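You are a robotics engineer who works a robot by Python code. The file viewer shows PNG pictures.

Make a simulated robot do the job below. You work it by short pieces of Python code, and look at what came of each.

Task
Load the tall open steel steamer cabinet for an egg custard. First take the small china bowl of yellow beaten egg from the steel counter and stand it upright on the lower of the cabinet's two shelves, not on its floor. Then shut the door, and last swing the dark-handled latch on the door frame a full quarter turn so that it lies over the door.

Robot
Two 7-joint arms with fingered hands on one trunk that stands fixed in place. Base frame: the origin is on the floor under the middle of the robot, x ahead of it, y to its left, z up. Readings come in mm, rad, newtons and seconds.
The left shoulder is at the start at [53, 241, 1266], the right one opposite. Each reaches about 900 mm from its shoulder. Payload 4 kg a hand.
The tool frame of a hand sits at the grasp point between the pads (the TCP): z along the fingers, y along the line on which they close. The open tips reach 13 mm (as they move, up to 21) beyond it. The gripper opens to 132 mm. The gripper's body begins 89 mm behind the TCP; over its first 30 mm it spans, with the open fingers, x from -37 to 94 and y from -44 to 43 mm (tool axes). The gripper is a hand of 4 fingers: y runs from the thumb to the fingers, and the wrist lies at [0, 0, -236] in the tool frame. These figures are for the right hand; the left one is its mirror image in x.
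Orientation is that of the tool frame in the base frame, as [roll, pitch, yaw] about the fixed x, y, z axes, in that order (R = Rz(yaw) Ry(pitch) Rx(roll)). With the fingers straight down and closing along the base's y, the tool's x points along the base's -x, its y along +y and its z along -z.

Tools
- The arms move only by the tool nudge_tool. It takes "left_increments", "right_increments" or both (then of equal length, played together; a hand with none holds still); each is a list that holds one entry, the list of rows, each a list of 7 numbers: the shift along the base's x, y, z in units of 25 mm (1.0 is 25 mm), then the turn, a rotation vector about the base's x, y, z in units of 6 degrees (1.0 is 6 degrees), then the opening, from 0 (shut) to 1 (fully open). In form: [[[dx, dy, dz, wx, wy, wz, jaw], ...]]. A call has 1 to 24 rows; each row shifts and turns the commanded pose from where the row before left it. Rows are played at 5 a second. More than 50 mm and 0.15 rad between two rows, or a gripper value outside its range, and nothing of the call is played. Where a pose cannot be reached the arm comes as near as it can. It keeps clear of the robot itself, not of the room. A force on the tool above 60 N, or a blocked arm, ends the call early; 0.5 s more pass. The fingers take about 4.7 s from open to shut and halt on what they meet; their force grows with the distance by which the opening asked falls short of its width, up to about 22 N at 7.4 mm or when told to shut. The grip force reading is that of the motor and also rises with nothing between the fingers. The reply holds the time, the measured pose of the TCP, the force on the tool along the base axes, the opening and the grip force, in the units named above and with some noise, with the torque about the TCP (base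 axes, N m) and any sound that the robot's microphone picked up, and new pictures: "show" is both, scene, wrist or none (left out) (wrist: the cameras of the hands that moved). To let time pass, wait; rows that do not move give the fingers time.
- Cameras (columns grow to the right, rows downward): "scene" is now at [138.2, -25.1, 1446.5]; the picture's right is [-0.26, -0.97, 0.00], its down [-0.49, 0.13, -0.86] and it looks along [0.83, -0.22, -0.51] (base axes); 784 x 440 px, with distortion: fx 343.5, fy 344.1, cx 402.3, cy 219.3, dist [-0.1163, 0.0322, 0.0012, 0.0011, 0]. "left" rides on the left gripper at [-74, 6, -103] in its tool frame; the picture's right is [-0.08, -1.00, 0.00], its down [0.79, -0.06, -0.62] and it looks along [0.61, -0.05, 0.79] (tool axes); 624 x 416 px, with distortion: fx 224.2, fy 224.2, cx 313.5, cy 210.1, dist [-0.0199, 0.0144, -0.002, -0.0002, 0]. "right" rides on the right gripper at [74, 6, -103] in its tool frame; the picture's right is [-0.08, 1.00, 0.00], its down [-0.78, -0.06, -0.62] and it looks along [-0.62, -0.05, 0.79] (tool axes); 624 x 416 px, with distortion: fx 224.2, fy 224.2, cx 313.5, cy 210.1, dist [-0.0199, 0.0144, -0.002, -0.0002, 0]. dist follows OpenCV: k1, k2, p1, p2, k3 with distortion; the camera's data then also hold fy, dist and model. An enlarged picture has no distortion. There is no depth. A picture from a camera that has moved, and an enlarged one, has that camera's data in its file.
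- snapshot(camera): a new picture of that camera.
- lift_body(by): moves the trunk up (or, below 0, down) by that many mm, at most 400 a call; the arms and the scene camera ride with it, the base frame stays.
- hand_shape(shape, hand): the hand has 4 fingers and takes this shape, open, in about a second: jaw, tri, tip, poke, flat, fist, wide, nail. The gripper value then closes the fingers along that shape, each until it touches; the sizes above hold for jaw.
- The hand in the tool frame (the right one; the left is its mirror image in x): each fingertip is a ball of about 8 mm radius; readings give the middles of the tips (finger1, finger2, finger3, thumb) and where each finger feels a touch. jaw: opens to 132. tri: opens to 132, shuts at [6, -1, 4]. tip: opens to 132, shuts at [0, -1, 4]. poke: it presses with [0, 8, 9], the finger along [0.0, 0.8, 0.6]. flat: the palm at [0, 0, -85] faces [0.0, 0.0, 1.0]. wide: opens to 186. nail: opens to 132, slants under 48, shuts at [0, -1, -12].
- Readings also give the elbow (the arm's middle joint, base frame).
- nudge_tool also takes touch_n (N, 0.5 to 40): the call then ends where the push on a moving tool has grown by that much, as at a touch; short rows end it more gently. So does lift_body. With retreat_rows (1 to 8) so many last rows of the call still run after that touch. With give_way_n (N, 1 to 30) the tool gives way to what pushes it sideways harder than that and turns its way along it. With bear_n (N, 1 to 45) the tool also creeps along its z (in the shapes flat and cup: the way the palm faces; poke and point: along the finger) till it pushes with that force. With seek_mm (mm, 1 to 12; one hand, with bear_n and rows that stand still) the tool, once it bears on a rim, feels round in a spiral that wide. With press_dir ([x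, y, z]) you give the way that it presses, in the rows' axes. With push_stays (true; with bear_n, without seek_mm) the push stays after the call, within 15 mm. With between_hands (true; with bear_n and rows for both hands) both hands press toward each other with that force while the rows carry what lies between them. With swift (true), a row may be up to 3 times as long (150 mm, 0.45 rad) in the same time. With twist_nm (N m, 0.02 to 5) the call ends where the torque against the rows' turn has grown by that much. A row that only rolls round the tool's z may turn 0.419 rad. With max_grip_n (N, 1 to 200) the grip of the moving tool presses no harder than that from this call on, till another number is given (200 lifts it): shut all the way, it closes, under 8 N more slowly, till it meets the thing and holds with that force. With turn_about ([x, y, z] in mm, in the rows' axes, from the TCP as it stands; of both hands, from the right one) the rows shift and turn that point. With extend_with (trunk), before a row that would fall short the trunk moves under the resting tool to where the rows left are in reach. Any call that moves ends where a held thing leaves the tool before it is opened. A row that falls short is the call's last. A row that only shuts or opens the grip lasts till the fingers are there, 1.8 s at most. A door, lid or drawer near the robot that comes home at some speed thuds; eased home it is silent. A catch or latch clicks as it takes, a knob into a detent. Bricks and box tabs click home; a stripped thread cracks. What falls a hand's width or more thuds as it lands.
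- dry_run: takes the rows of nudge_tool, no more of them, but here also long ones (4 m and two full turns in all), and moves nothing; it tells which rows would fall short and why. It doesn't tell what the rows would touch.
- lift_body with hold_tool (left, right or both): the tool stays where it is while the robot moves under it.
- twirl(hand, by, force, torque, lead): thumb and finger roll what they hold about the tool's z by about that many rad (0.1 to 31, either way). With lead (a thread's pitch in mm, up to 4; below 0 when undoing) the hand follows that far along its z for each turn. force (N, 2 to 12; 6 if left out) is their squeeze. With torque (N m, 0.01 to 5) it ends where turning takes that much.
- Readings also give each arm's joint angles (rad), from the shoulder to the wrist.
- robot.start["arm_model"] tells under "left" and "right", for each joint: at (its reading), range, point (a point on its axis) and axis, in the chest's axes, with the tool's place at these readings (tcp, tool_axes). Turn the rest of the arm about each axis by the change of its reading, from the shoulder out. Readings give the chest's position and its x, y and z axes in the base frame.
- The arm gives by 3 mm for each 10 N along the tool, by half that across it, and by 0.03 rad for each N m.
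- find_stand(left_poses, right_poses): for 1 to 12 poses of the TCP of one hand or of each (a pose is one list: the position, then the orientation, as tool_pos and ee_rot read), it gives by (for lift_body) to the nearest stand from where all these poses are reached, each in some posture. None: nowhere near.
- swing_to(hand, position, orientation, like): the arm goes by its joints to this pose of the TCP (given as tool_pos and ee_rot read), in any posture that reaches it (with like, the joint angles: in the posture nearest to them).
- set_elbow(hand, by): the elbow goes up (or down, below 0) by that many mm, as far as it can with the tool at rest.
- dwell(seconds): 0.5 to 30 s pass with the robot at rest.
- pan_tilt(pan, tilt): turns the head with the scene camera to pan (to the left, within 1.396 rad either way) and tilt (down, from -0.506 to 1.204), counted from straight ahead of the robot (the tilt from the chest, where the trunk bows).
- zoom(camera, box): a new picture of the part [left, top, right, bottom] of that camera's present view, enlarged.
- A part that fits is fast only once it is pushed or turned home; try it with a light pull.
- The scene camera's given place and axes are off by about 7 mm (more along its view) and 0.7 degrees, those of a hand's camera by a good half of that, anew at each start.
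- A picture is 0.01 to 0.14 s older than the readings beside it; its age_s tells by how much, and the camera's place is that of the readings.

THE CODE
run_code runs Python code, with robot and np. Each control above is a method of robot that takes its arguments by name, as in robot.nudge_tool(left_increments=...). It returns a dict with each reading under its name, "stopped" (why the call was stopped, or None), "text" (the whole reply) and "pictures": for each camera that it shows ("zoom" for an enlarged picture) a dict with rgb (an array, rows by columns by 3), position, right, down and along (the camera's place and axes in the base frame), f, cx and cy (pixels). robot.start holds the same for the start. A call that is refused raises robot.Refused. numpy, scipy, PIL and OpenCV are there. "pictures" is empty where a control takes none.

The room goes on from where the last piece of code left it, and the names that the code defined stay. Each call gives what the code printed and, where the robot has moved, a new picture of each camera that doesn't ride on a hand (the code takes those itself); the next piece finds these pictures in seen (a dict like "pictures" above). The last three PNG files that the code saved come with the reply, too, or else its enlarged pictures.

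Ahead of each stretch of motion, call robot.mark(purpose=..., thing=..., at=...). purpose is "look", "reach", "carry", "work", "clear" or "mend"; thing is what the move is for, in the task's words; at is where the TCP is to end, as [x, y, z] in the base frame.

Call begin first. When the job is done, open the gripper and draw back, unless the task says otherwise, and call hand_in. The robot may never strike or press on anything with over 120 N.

Request:
begin()

```text
The code runs in /workdir/runs/start0.
clock: 0.0
left_tool_pos: [389.4, 8.9, 1495.5]
left_ee_rot: [3.141, 0.001, 3.141]
left_force: [0.0, 0.1, 0.2]
left_ft_torque: [-0.02, -0.02, -0.01]
left_width: 131.9
left_grasp_force: 0.1
left_shape: jaw
left_fingertips: [[-22.7, 73.9, 4.7], [-0.1, 74.5, 5.1], [23.5, 74.3, 5.0], [-0.3, -75.5, 3.8]]
left_joint angles: [2.897, -0.138, 0.649, 0.901, -0.051, -1.955, 2.211]
left_elbow: [161.5, 174.7, 1585.1]
right_tool_pos: [443.7, -409.1, 1498.2]
right_ee_rot: [3.14, 0.003, 3.141]
right_force: [-0.7, -0.3, -0.7]
right_ft_torque: [-0.01, 0.01, -0.06]
right_width: 132.1
right_grasp_force: 0.0
right_shape: jaw
right_fingertips: [[23.6, 73.5, 4.6], [-0.2, 74.5, 4.9], [-22.9, 73.8, 4.9], [0.0, -74.9, 3.5]]
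right_joint angles: [2.791, 0.058, -0.595, 0.81, 0.171, -1.99, -2.079]
right_elbow: [199.2, -276.8, 1577.8]
trunk travel left (down, up): [-278.0, 73.0]
chest position: [32.4, 0.3, 1266.1]
chest axes: [[0.9999, 0.0, -0.0117], [0.0, 1.0, 0.0], [0.0117, 0.0, 0.9999]]
head pan, tilt: [-0.262, 0.534]
at 0 s; pictures: scene
```

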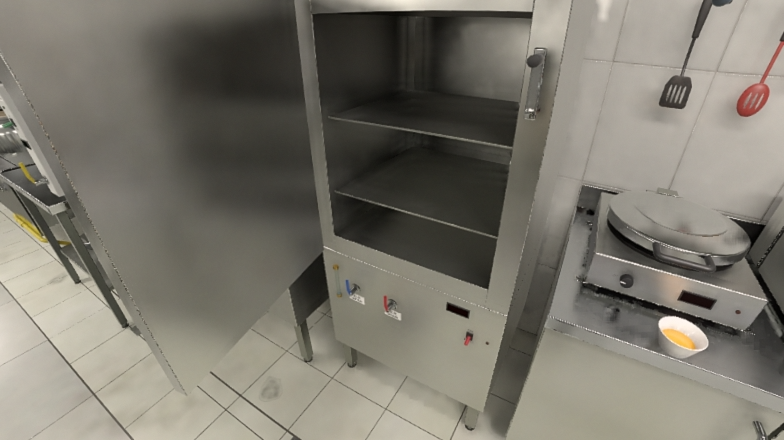

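```python
print(robot.start.keys())
print(robot.start['arm_model'])
p=robot.start['pictures']['scene']
print({k:v for k,v in p.items() if k!='rgb'})
from PIL import Image
import cv2
def save(p,name,s=1):
    im=Image.fromarray(p['rgb'])
    if s!=1: im=im.resize((int(im.width*s),int(im.height*s)),Image.LANCZOS)
    im.save(name)
P0=p
save(p,'s0.png',2)
z1=robot.zoom(camera='scene',box=[630,290,740,380])['pictures']['zoom']
print({k:v for k,v in z1.items() if k!='rgb'},z1['rgb'].shape)
save(z1,'z1.png')
z2=robot.zoom(camera='scene',box=[490,30,590,140])['pictures']['zoom']
save(z2,'z2.png')
```

```text
dict_keys(['stopped', 'text', 'clock', 'left_tool_pos', 'left_ee_rot', 'left_force', 'left_ft_torque', 'left_width', 'left_grasp_force', 'left_shape', 'left_fingertips', 'left_joint angles', 'left_elbow', 'right_tool_pos', 'right_ee_rot', 'right_force', 'right_ft_torque', 'right_width', 'right_grasp_force', 'right_shape', 'right_fingertips', 'right_joint angles', 'right_elbow', 'trunk travel left (down, up)', 'chest position', 'chest axes', 'head pan, tilt', 'pictures', 'arm_model'])
{'left': {'at': [2.89742, -0.13771, 0.64839, 0.90007, -0.05096, -1.95459, 2.21098], 'range': [[-1.15192, 2.96706], [-0.40143, 2.56563], [-2.56563, 2.56563], [0.03491, 2.51327], [-2.86234, 2.86234], [-2.00713, 2.00713], [-3.00197, 3.00197]], 'point': [[20.0, 170.2, 0.0], [20.0, 241.2, 0.0], [44.7, 227.0, 99.0], [125.1, 175.9, 321.6], [191.5, 127.8, 388.5], [350.7, 8.4, 471.1], [351.3, 8.4, 416.1]], 'axis': [[0.0, -1.0, 0.0], [-0.9703, 0.0, 0.2417], [-0.2394, 0.1372, -0.9612], [0.6125, 0.7895, -0.0399], [-0.739, 0.5539, -0.3835], [-0.5974, -0.8019, -0.0072], [-0.0121, 0.0001, 0.9999]], 'slides': [False, False, False, False, False, False, False], 'tcp': [353.5, 8.4, 234.8], 'tool_axes': [[-0.9999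, 0.0, -0.0121], [0.0, 1.0, -0.0001], [0.0121, -0.0001, -0.9999]]}, 'right': {'at': [2.79061, 0.0569, -0.59481, 0.80983, 0.17104, -1.99037, -2.07939], 'range': [[-1.15192, 2.96706], [-0.40143, 2.56563], [-2.56563, 2.56563], [0.03491, 2.51327], [-2.86234, 2.86234], [-2.00713, 2.00713], [-3.00197, 3.00197]], 'point': [[20.0, -170.2, 0.0], [20.0, -241.2, 0.0], [55.3, -247.1, 96.5], [161.1, -277.7, 312.2], [232.9, -312.3, 381.9], [403.5, -408.0, 472.1], [404.3, -408.0, 417.1]], 'axis': [[0.0, -1.0, 0.0], [0.939, 0.0, -0.3438], [0.3433, -0.0568, 0.9375], [0.5423, 0.8269, -0.1485], [0.792, -0.4443, 0.4187], [-0.4867, -0.8735, -0.0062], [0.0139, -0.0006, -0.9999]], 'slides': [False, False, False, False, False, False, False], 'tcp': [406.8, -408.1, 235.7], 'tool_axes': [[-0.9999, -0.0003, -0.0139], [-0.0002, 1.0, -0.0006], [0.0139, -0.0006, -0.9999]]}}
{'position': array([ 138.2,  -25.1, 1446.5]), 'right': array([-0.2584, -0.966 ,  0.    ]), 'down': array([-0.4922,  0.1316, -0.8605]), 'along': array([ 0.8313, -0.2223, -0.5095]), 'f': 343.5, 'cx': 402.3, 'cy': 219.3, 'fy': 344.1, 'dist': array([-0.1163,  0.0322,  0.0012,  0.0011,  0.    ]), 'model': 'radial', 'age_s': 0.041}
{'position': array([ 138.2,  -25.1, 1446.5]), 'right': array([-0.2584, -0.966 ,  0.    ]), 'down': array([-0.4922,  0.1316, -0.8605]), 'along': array([ 0.8313, -0.2223, -0.5095]), 'f': 1479.7, 'cx': -928.8, 'cy': -319.6, 'age_s': 0.041} (443, 784, 3)
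at 0 s; pictures: s0.png, z1.png, z2.png
```

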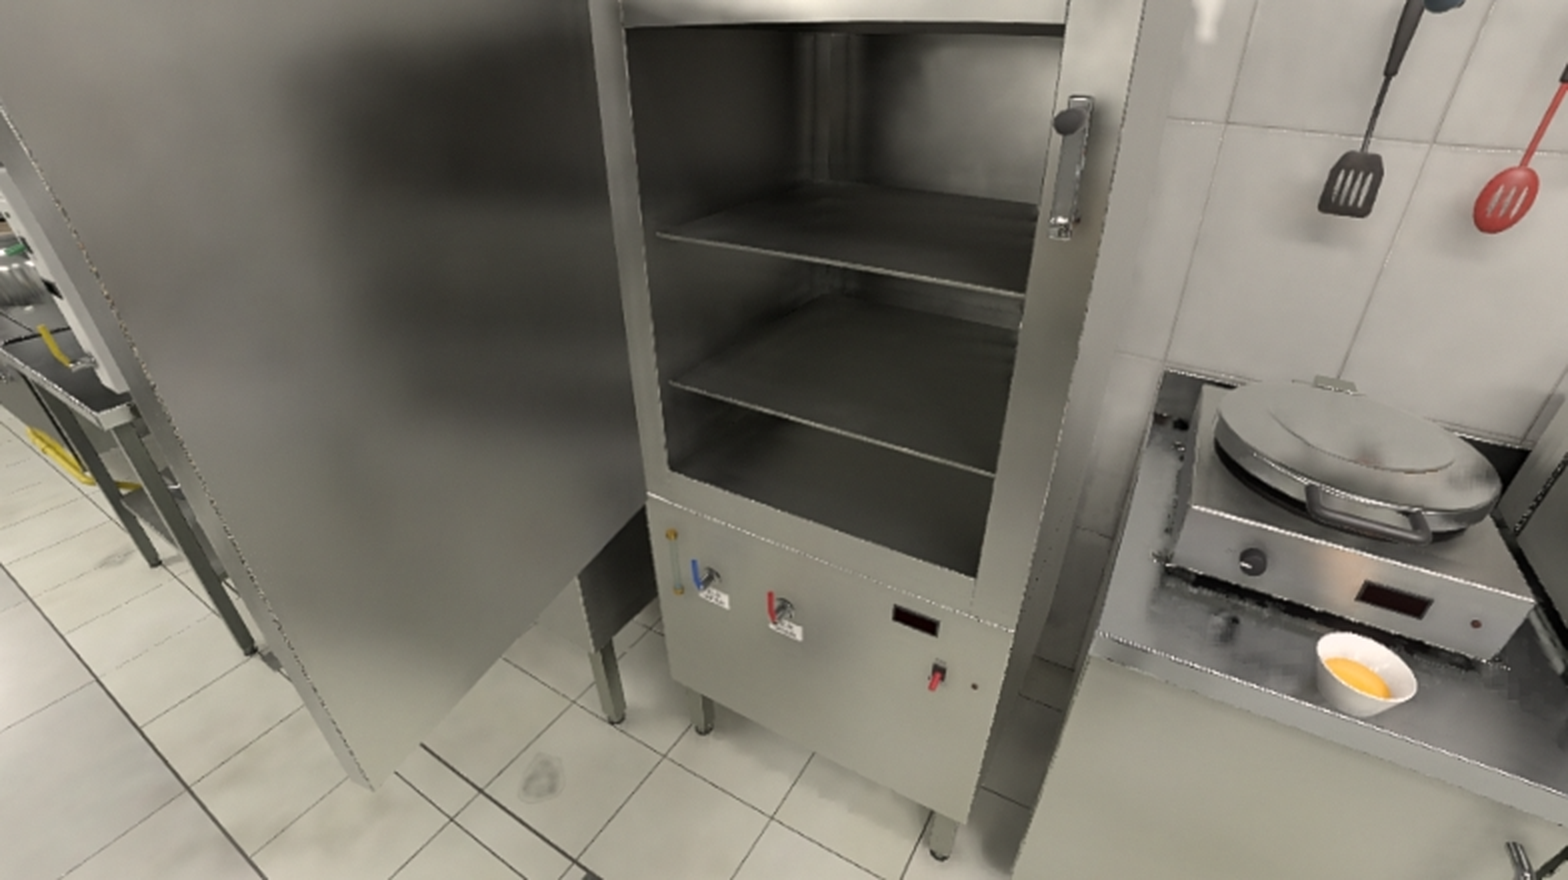

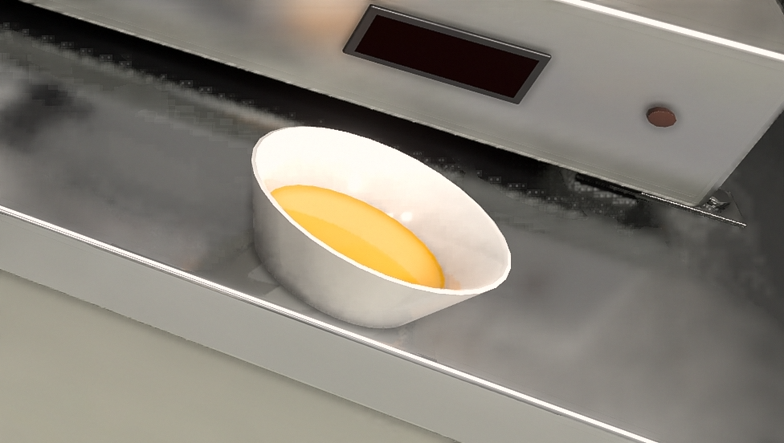

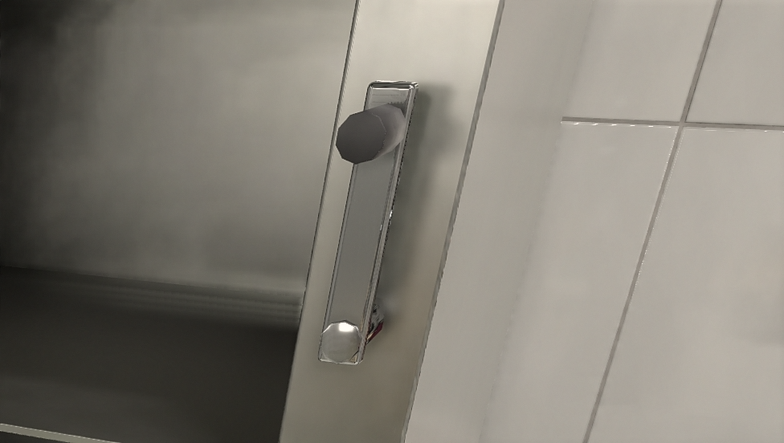

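```python
L0=robot.snapshot(camera='left')['pictures']['left']
R0=robot.snapshot(camera='right')['pictures']['right']
for p in (L0,R0): print({k:v for k,v in p.items() if k!='rgb'})
save(L0,'l0.png',2);save(R0,'r0.png',2)
```

```text
{'position': array([ 464.2,   14.4, 1599.1]), 'right': array([ 0.0774, -0.997 ,  0.0014]), 'down': array([-0.7854, -0.0601,  0.6161]), 'along': array([-0.6142, -0.0487, -0.7877]), 'f': 224.2, 'cx': 313.5, 'cy': 210.1, 'fy': 224.2, 'dist': array([-0.0199,  0.0144, -0.002 , -0.0002,  0.    ]), 'model': 'radial', 'age_s': 0.033}
{'position': array([ 368.7, -402.3, 1600.7]), 'right': array([7.77e-02, 9.97e-01, 5.00e-04]), 'down': array([ 0.7837, -0.0615,  0.6181]), 'along': array([ 0.6162, -0.0476, -0.7861]), 'f': 224.2, 'cx': 313.5, 'cy': 210.1, 'fy': 224.2, 'dist': array([-0.0199,  0.0144, -0.002 , -0.0002,  0.    ]), 'model': 'radial', 'age_s': 0.036}
at 0 s; pictures: l0.png, r0.png
```

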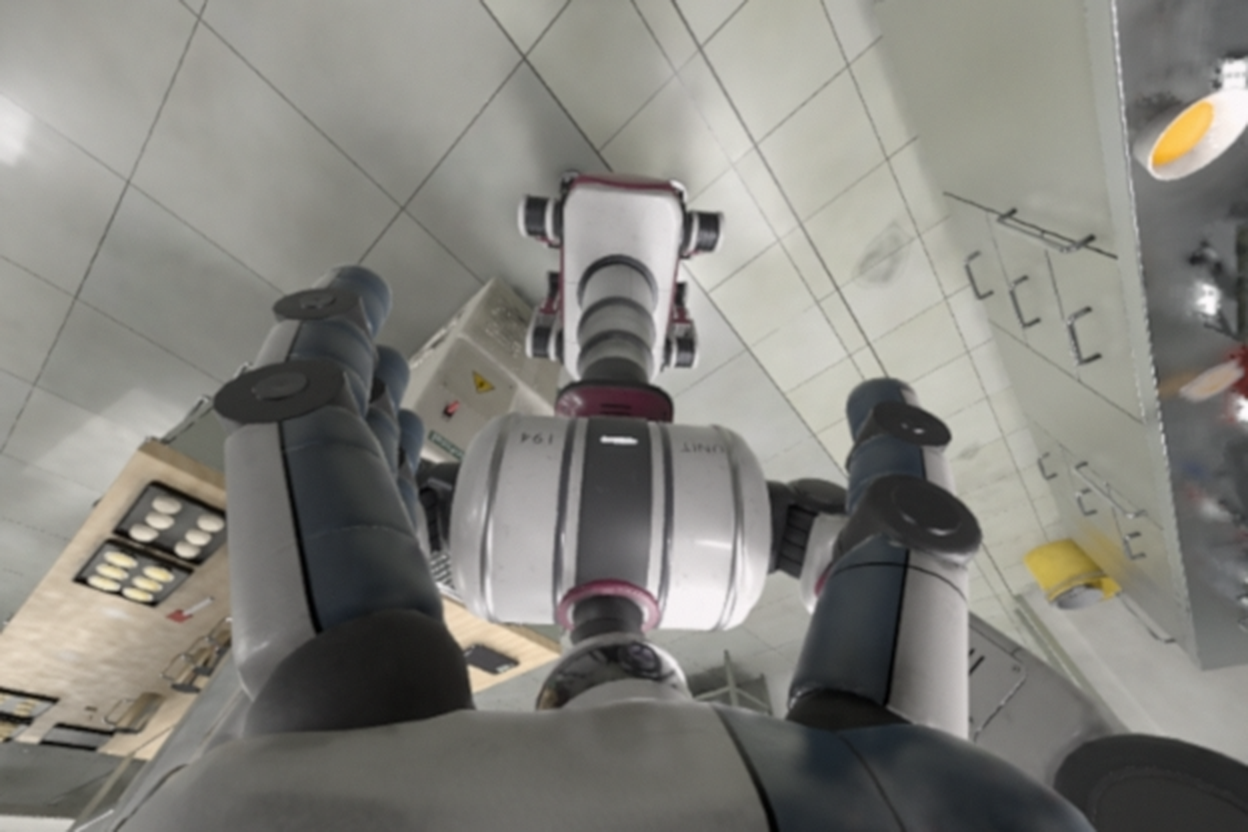

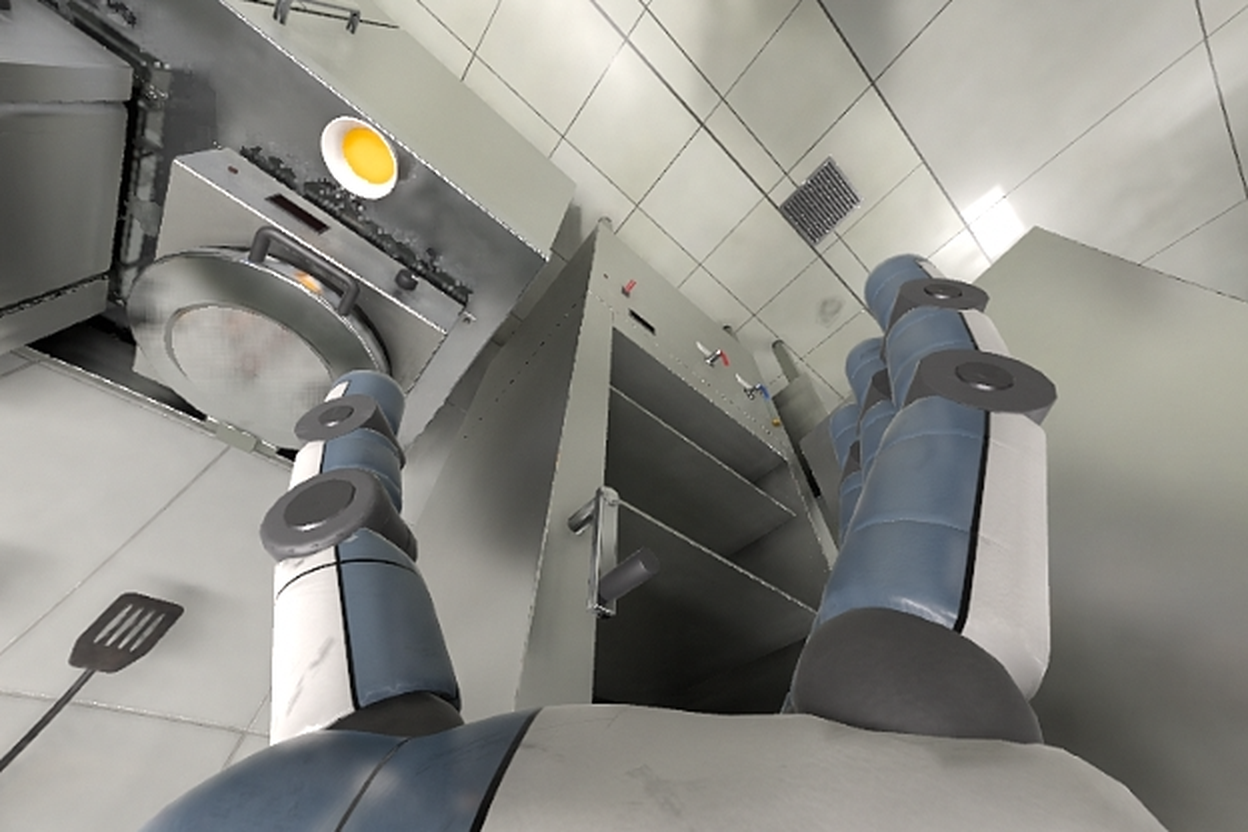

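```python
def ray(p,u,v):
    fx=p['f'];fy=p.get('fy',fx)
    if 'dist' in p and p['dist'] is not None:
        K=np.array([[fx,0,p['cx']],[0,fy,p['cy']],[0,0,1.]])
        xy=cv2.undistortPointsIter(np.array([[[u,v]]],float),K,np.array(p['dist'],float),None,None,(cv2.TERM_CRITERIA_COUNT|cv2.TERM_CRITERIA_EPS,100,1e-10))[0,0]
    else: xy=[(u-p['cx'])/fx,(v-p['cy'])/fy]
    d=np.array(p['right'])*xy[0]+np.array(p['down'])*xy[1]+np.array(p['along'])
    return np.array(p['position'],float),d/np.linalg.norm(d)
def proj(p,X):
    X=np.atleast_2d(np.array(X,float))-p['position']
    c=np.stack([X@p['right'],X@p['down'],X@p['along']],1)
    fx=p['f'];fy=p.get('fy',fx)
    K=np.array([[fx,0,p['cx']],[0,fy,p['cy']],[0,0,1.]])
    d=np.array(p['dist'],float) if 'dist' in p else np.zeros(5)
    return cv2.projectPoints(c,np.zeros(3),np.zeros(3),K,d)[0][:,0,:]
def tri(*obs):
    A=np.zeros((3,3));b=np.zeros(3);rs=[]
    for p,u,v in obs:
        o,d=ray(p,u,v);M=np.eye(3)-np.outer(d,d);A+=M;b+=M@o;rs.append((o,M))
    X=np.linalg.solve(A,b)
    return X,[round(float(np.linalg.norm(M@(X-o))),1) for o,M in rs]
def onz(p,u,v,z):
    o,d=ray(p,u,v);return o+d*(z-o[2])/d[2]
def onplane(p,u,v,P,n):
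    o,d=ray(p,u,v);return o+d*((P-o)@n)/(d@n)
np.set_printoptions(precision=1,suppress=True)
def h(u,v): return ((u+.5)/2-.5,(v+.5)/2-.5)
pts={'bowl rim c':((1366,667),(359,157)),
'pivot':((1060,230),(609,495)),
'knob end':((1067,122),(648,563)),
'open BR':((976,579),(612,328)),
'open BL':((669,470),(786,461)),
'lowshelf L':((670,383),(795,514)),
'door bottom':((371,788),(1035,226)),
'counter corner':((1098,634),(549,260)),
'red sw':((934,684),(631,283)),
'dot':((1476,624),(233,169)),
'footR':((939,855),(604,221)),
}
for k,(a,b) in pts.items(): print(k,*tri((P0,*h(*a)),(R0,*h(*b))))
zr1=robot.zoom(camera='right',box=[140,50,220,105])['pictures']['zoom'];save(zr1,'z1.png')
zr2=robot.zoom(camera='right',box=[250,235,370,315])['pictures']['zoom'];save(zr2,'z2.png')
zr3=robot.zoom(camera='right',box=[260,130,440,320])['pictures']['zoom'];save(zr3,'z3.png',2)
```

```text
bowl rim c [ 449.5 -801.8  835.7] [11.0, 11.0]
pivot [ 719.4 -444.9 1284.5] [6.0, 6.0]
knob end [ 685.8 -407.9 1389.5] [3.7, 3.7]
open BR [ 786.5 -460.7  769.3] [7.9, 7.9]
open BL [1183.4  -57.7  775. ] [5.8, 5.8]
lowshelf L [1198.4  -77.7  935.4] [7.5, 7.5]
door bottom [655.4 326.4 750.2] [9.8, 9.8]
counter corner [ 636.7 -561.7  779.2] [6.9, 6.9]
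red sw [ 778.7 -417.7  561.5] [11.2, 11.2]
dot [ 448.9 -983.2  853.9] [10.5, 10.5]
footR [ 785.2 -505.4  -34.6] [14.3, 14.3]
at 0 s; pictures: z1.png, z2.png, z3.png
```

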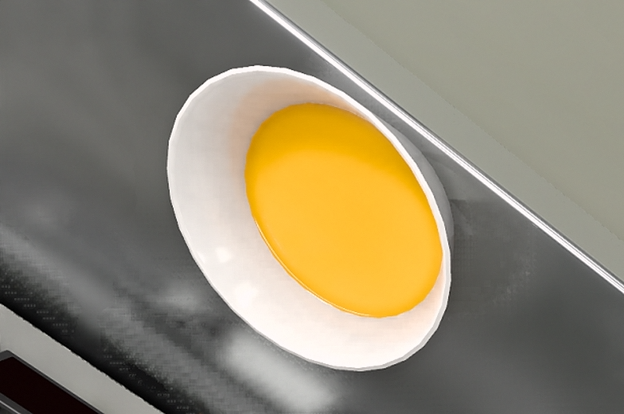

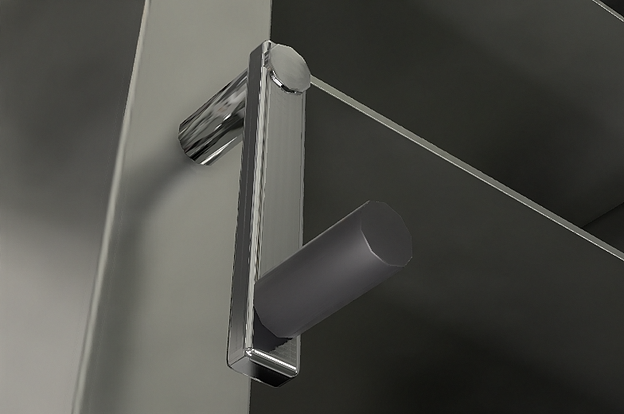

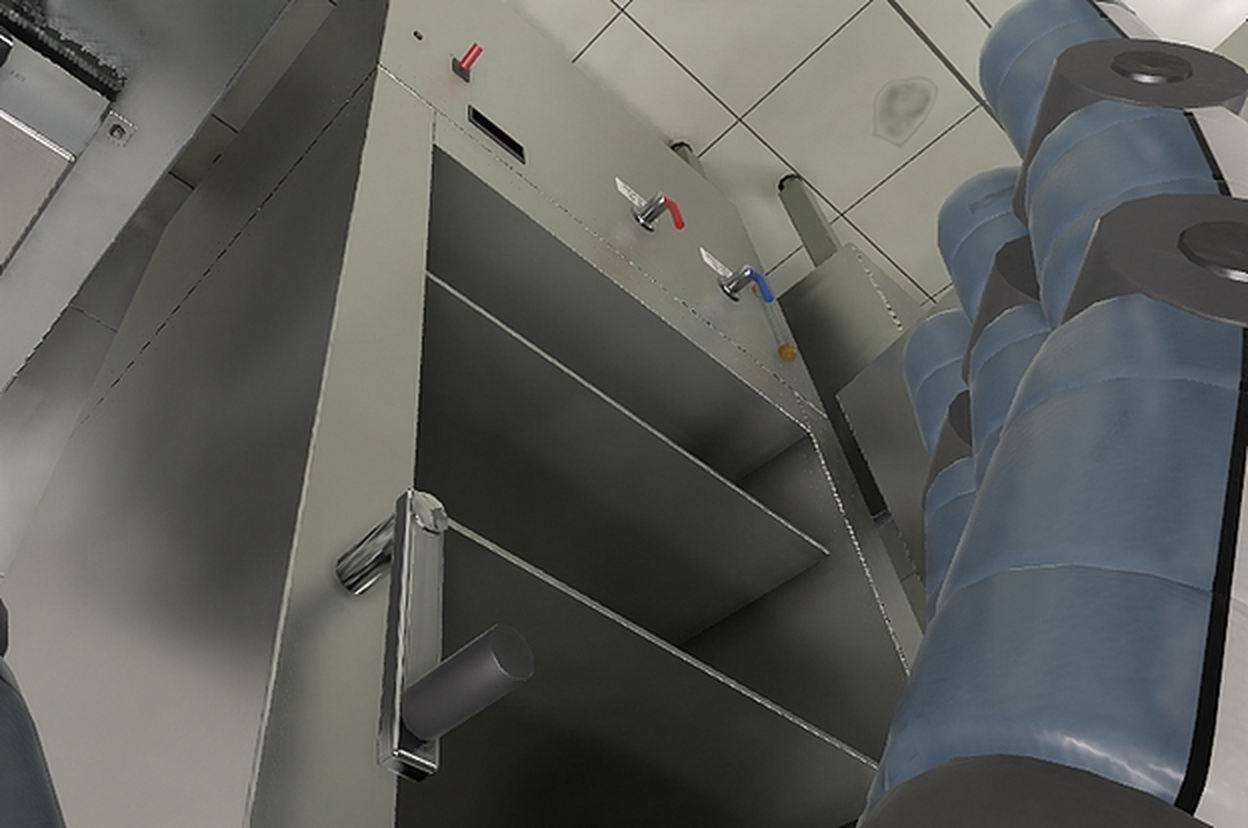

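```python
def Z(cam,box,name,s=1):
    p=robot.zoom(camera=cam,box=box)['pictures']['zoom'];save(p,name,s);return p
zs3=Z('scene',[310,220,530,345],'z1.png',2)
zs4=Z('scene',[160,300,410,440],'z2.png',2)
zr4=Z('right',[330,60,530,200],'z3.png',2)
```

```text
at 0 s; pictures: z1.png, z2.png, z3.png
```

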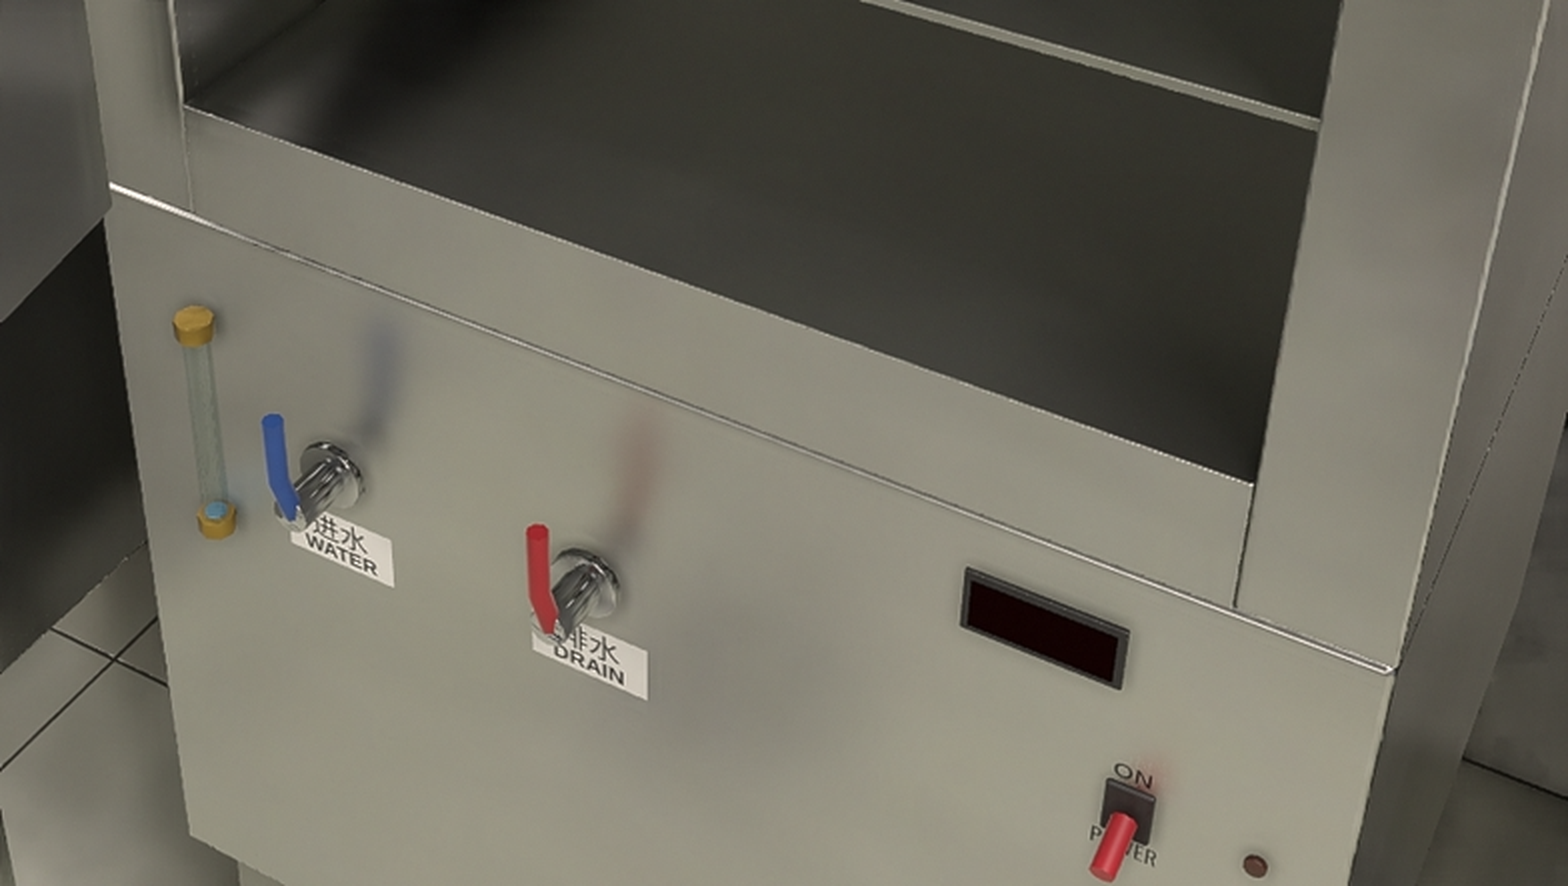

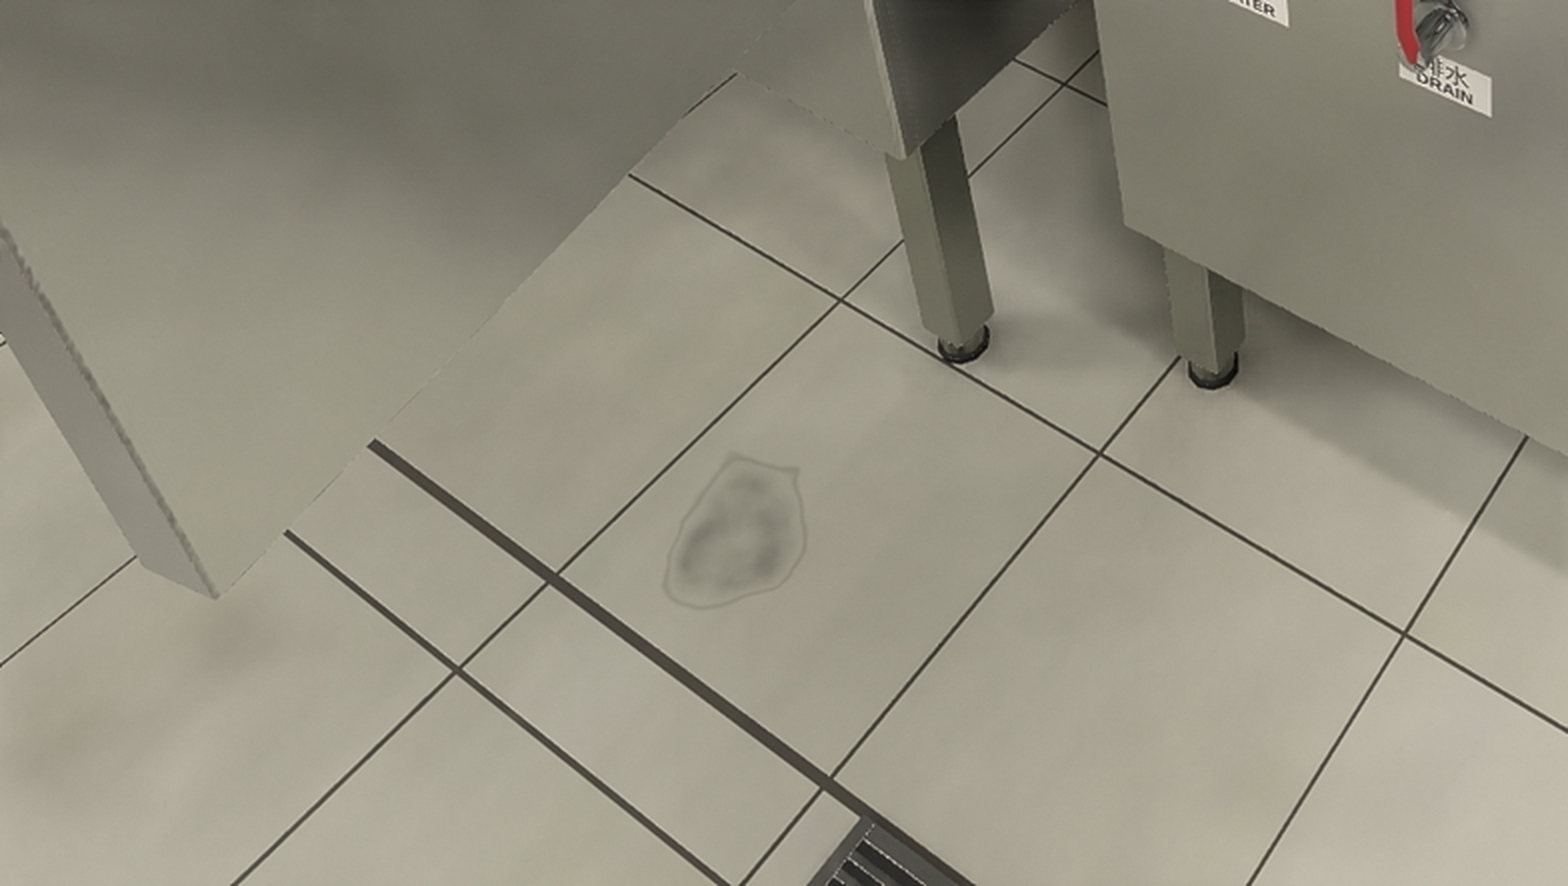

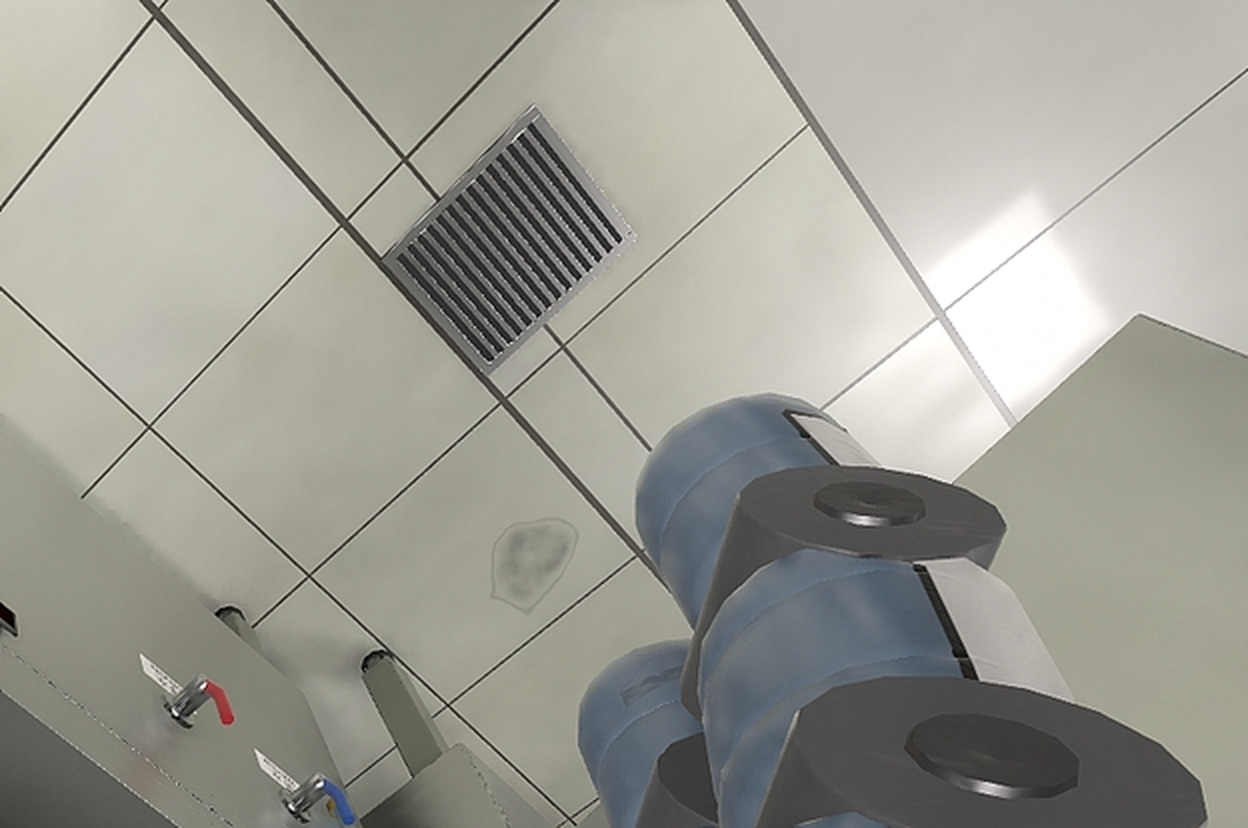

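```python
zs5=Z('scene',[535,235,784,375],'z1.png',2)
zr5=Z('right',[70,40,290,180],'z2.png',2)
zl5=Z('left',[520,20,624,110],'z3.png',2)
```

```text
at 0 s; pictures: z1.png, z2.png, z3.png
```

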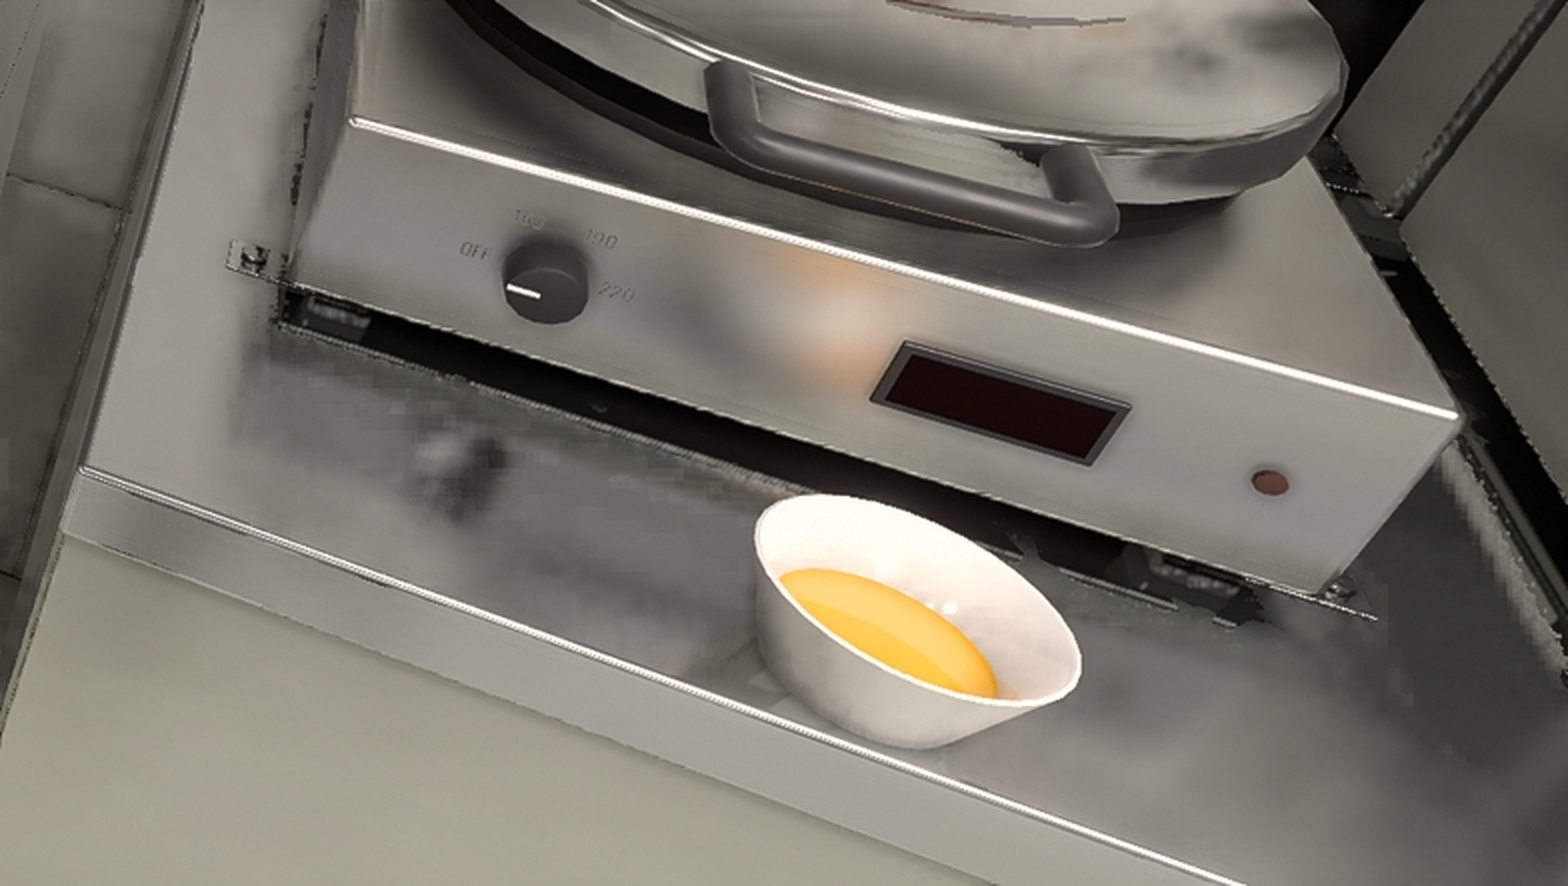

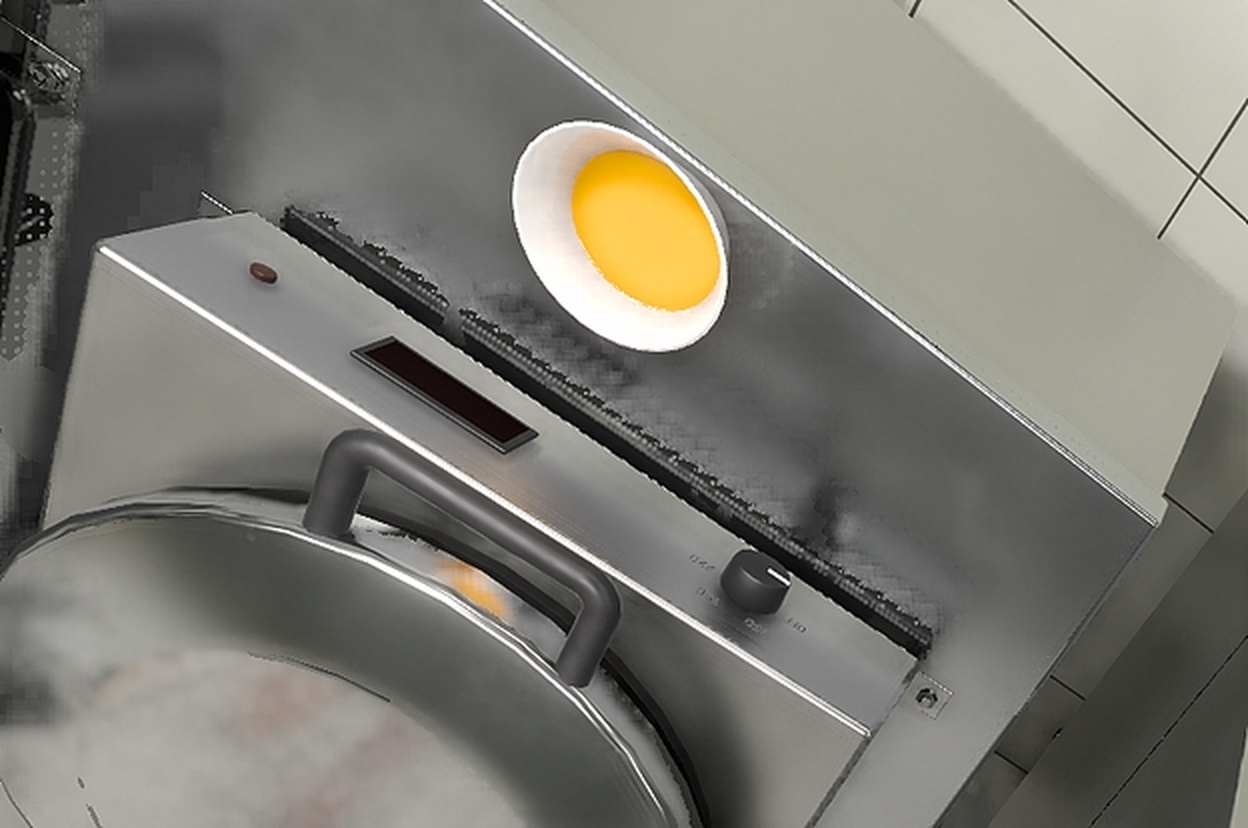

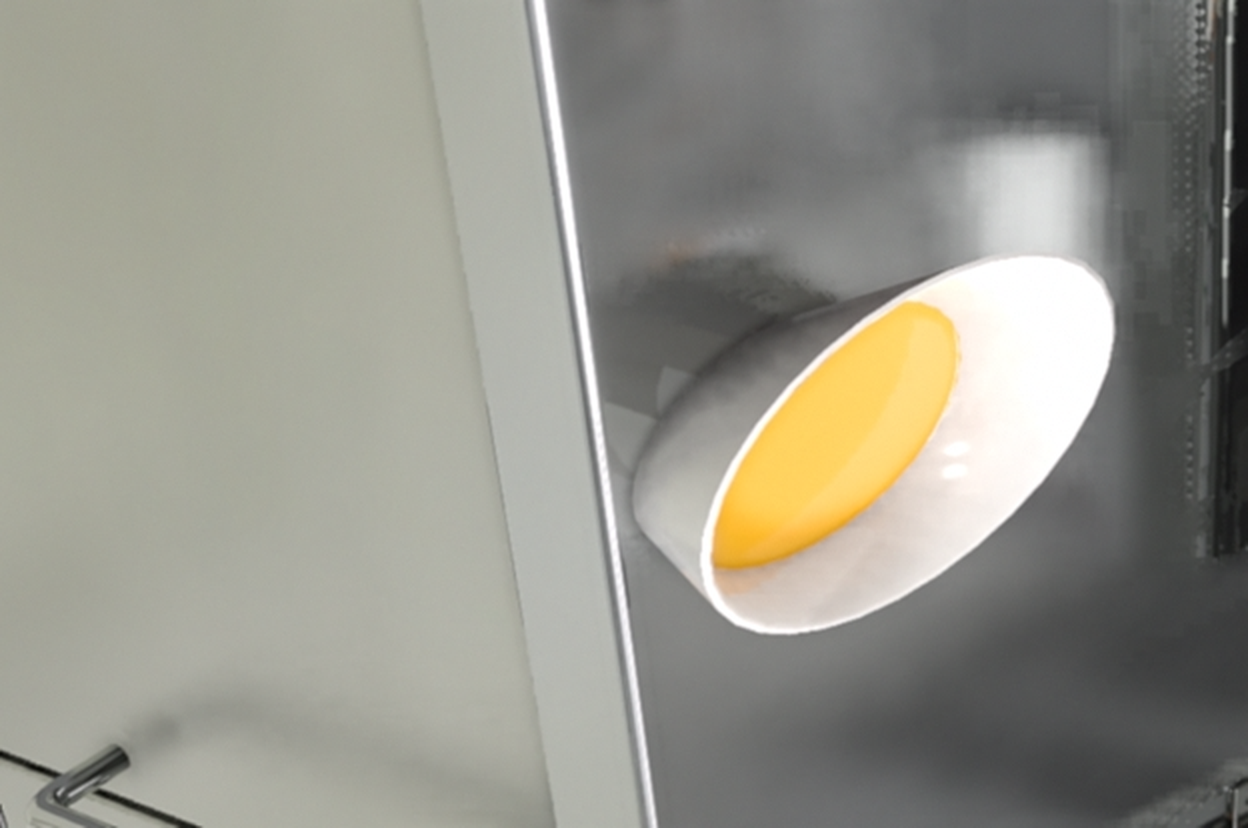

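```python
from scipy.optimize import least_squares
from scipy.spatial.transform import Rotation as Rot
def corr(p,e):
    q=dict(p);M=np.stack([p['right'],p['down'],p['along']],1)
    U,_,Vt=np.linalg.svd(M);M=U@Vt
    q['position']=np.array(p['position'])+M@e[:3]
    M2=M@Rot.from_rotvec(np.radians(e[3:6])).as_matrix()
    q['right'],q['down'],q['along']=M2[:,0],M2[:,1],M2[:,2]
    return q
S='s';R='r'
M={
'f1':[(S,zs4,*h(1100,453)),(R,zr4,*h(309,576))],
'f2':[(S,zs4,*h(841,299)),(R,zr4,*h(447,705))],
'f3':[(S,zs4,*h(1404,633)),(R,zr4,*h(149,427))],
'f4':[(S,zs4,*h(827,783)),(R,zr4,*h(503,401))],
'f5':[(S,zs4,*h(798,468)),(R,zr4,*h(491,596))],
'doorB':[(S,zs4,*h(216,599)),(R,zr4,*h(1140,315))],
'redtip':[(S,zs3,*h(537,529)),(R,zr4,*h(227,719))],
'bluetip':[(S,zs3,*h(272,419)),(R,zr4,*h(348,820))],
'openBR':[(S,zs3,*h(1254,485)),(R,zr3,*h(434,144))],
'openBL':[(S,zs3,*h(184,104)),(R,zr3,*h(809,431))],
'seamR':[(S,zs3,*h(1392,670)),(R,zr3,*h(379,67))],
'dot':[(S,zs3,*h(1254,866)),(R,zr3,*h(418,35))],
'sw':[(S,zs3,*h(1103,871)),(R,zr3,*h(476,47))],
'gL':[(S,zs5,*h(352,121)),(R,zr5,*h(868,734))],
'gR':[(S,zs5,*h(1459,415)),(R,zr5,*h(100,247))],
'gdot':[(S,zs5,*h(1270,482)),(R,zr5,*h(263,271))],
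'dTL':[(S,zs5,*h(904,341)),(R,zr5,*h(506,453))],
'dTR':[(S,zs5,*h(1131,405)),(R,zr5,*h(351,353))],
'dBL':[(S,zs5,*h(870,400)),(R,zr5,*h(538,434))],
'cc':[(S,zs5,*h(81,468)),(R,zr5,*h(1157,524))],
'screw':[(S,zs5,*h(253,254)),(R,zr5,*h(926,698))],
'pivot':[(S,z2,341,342),(R,zr2,290,68)],
'knob':[(S,z2,360,137),(R,zr2,387,233)],
}
def ba(M,floor):
    keys=list(M)
    X0=np.array([tri(*[o[1:] for o in M[k]])[0] for k in keys])
    def res(x):
        E={'s':x[:6],'r':x[6:12],'l':x[12:18]};X=x[18:].reshape(-1,3);r=[]
        r+=list(x[:6]/np.array([4,4,7,.45,.45,.45]))+list(x[6:12]/np.array([2.5,2.5,4,.3,.3,.3]))+list(x[12:18]/np.array([2.5,2.5,4,.3,.3,.3]))
        for k,Xk in zip(keys,X):
            for c,p,u,v in M[k]:
                o,d=ray(corr(p,E[c]),u,v);w=Xk-o;w/=np.linalg.norm(w)
                r+=list(np.cross(w,d)/0.001)
            if k in floor: r.append(Xk[2]/1.)
        return np.array(r)
    s=least_squares(res,np.r_[np.zeros(18),X0.ravel()])
    return {'s':s.x[:6],'r':s.x[6:12],'l':s.x[12:18]},dict(zip(keys,s.x[18:].reshape(-1,3))),s
E,X,s=ba(M,['f1','f2','f3','f4','f5'])
np.set_printoptions(precision=2,suppress=True)
print(E,s.cost)
for k in X: print(k,X[k],tri(*[(corr(p,E[c]),u,v) for c,p,u,v in M[k]])[1])
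```

```text
{'s': array([ 4.4 ,  0.49, -6.06, -0.13,  0.39, -0.07]), 'r': array([ 1.55,  0.81,  1.77, -0.13,  0.03,  0.11]), 'l': array([-0.,  0.,  0., -0.,  0., -0.])} 4.715397657792592
f1 [1156.03   29.49   -0.03] [0.8, 0.8]
f2 [1367.7   240.15    0.01] [0.4, 0.4]
f3 [ 944.44 -181.7    -0.1 ] [0.0, 0.0]
f4 [947.04 239.92  -0.02] [0.4, 0.4]
f5 [1205.26  270.81    0.1 ] [0.2, 0.2]
doorB [658.11 327.1  740.83] [0.1, 0.1]
redtip [ 965.47 -199.62  644.42] [0.4, 0.4]
bluetip [1078.64  -86.58  644.33] [0.0, 0.0]
openBR [ 774.59 -459.86  780.33] [0.5, 0.5]
openBL [1167.86  -64.22  783.49] [0.1, 0.1]
seamR [ 726.3  -508.9   709.18] [0.2, 0.2]
dot [ 749.95 -478.98  569.74] [0.4, 0.4]
sw [ 772.92 -417.48  558.3 ] [0.9, 0.9]
gL [ 703.21 -736.65  905.66] [0.2, 0.2]
gR [  422.7  -1015.63   907.79] [0.2, 0.2]
gdot [ 443.72 -984.69  856.64] [0.1, 0.1]
dTL [ 536.45 -893.53  874.02] [0.1, 0.1]
dTR [ 481.69 -949.36  873.52] [0.2, 0.2]
dBL [ 536.15 -894.4   838.2 ] [0.0, 0.0]
cc [ 630.51 -562.05  789.24] [0.4, 0.4]
screw [ 733.44 -741.41  794.59] [0.5, 0.5]
pivot [ 707.91 -442.74 1293.53] [0.2, 0.2]
knob [ 673.11 -407.01 1394.05] [0.0, 0.0]
at 0 s; pictures: none, as the robot has not moved
```

```python
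np.set_printoptions(precision=1,suppress=True)
cs=lambda p:corr(p,E['s']);cr=lambda p:corr(p,E['r'])
ang=np.radians(45.0)
A=np.array([np.cos(ang),np.sin(ang),0]);N=np.array([np.sin(ang),-np.cos(ang),0]);UP=np.array([0,0,1.])
O=np.array([774.6,-459.9,0])
def toc(X): X=np.array(X)-O;return np.stack([X@A,X@N,X@UP],-1)
def frc(a,n,z): return O+a*A+n*N+z*UP
for k in X: print(k,toc(X[k]))
# rim
rimS=[(252,160),(258,141),(272,131),(305,126),(345,131),(385,145),(430,168),(470,198),(497,229),(511,259),(505,280),(485,291),(450,294),(400,286),(350,264),(300,230),(268,196)]
rimR=[(167,165),(174,120),(192,90),(222,71),(260,66),(305,73),(350,96),(395,137),(430,190),(448,245),(451,290),(440,330),(415,357),(360,371),(300,357),(250,325),(205,274),(176,212)]
rimL=[h(*q) for q in [(1040,255),(1100,281),(1115,330),(1090,415),(1010,515),(900,596),(790,634),(725,615),(700,560),(720,475),(790,380),(900,290)]]
def fitcirc(obs,x0):
    def res(x):
        return np.array([np.linalg.norm(onz(p,u,v,x[2])[:2]-x[:2])-x[3] for p,pts in obs for u,v in pts])
    s=least_squares(res,x0);return s.x,np.abs(s.fun).max()
print(fitcirc([(cs(z1),rimS),(cr(zr1),rimR)],[450,-800,840,55]))
print(fitcirc([(cs(z1),rimS),(cr(zr1),rimR),(zl5,rimL)],[450,-800,840,55]))
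eggS=[(272,191),(300,185),(340,191),(385,211),(420,238),(440,265),(444,285)]
eggR=[(246,175),(254,135),(280,110),(310,103),(255,220),(285,270),(330,305),(380,317),(420,303),(440,265)]
print(fitcirc([(cs(z1),eggS),(cr(zr1),eggR)],[450,-800,820,45]))
zs6=Z('scene',[300,0,560,150],'z1.png',2)
zs7=Z('scene',[300,120,560,270],'z2.png',2)
zs8=Z('scene',[0,40,200,260],'z3.png',2)
```

```text
f1 [615.8 -76.3  -0. ]
f2 [914.4 -75.6   0. ]
f3 [316.8 -76.6  -0.1]
f4 [ 616.8 -372.9   -0. ]
f5 [ 821.2 -212.2    0.1]
doorB [ 474.1 -638.9  740.8]
redtip [319.  -49.1 644.4]
bluetip [479.  -49.  644.3]
openBR [  0.   -0.  780.3]
openBL [557.9  -1.7 783.5]
seamR [-68.8   0.5 709.2]
dot [-30.9  -3.9 569.7]
sw [ 28.8 -31.2 558.3]
gL [-246.2  145.2  905.7]
gR [-641.8  144.1  907.8]
gdot [-605.1  137.1  856.6]
dTL [-475.   138.2  874. ]
dTR [-553.2  139.   873.5]
dBL [-475.8  138.6  838.2]
cc [-174.1  -29.7  789.2]
screw [-228.2  170.   794.6]
pivot [ -35.   -59.3 1293.5]
knob [ -34.4 -109.2 1394. ]
(array([ 447.5, -803.1,  839.4,   52.4]), np.float64(1.206360080649496))
(array([ 446.2, -801.7,  841.4,   52.2]), np.float64(3.8783193441625485))
(array([ 447.4, -802.7,  811.6,   37.8]), np.float64(0.903827613384216))
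at 0 s; pictures: z1.png, z2.png, z3.png
```

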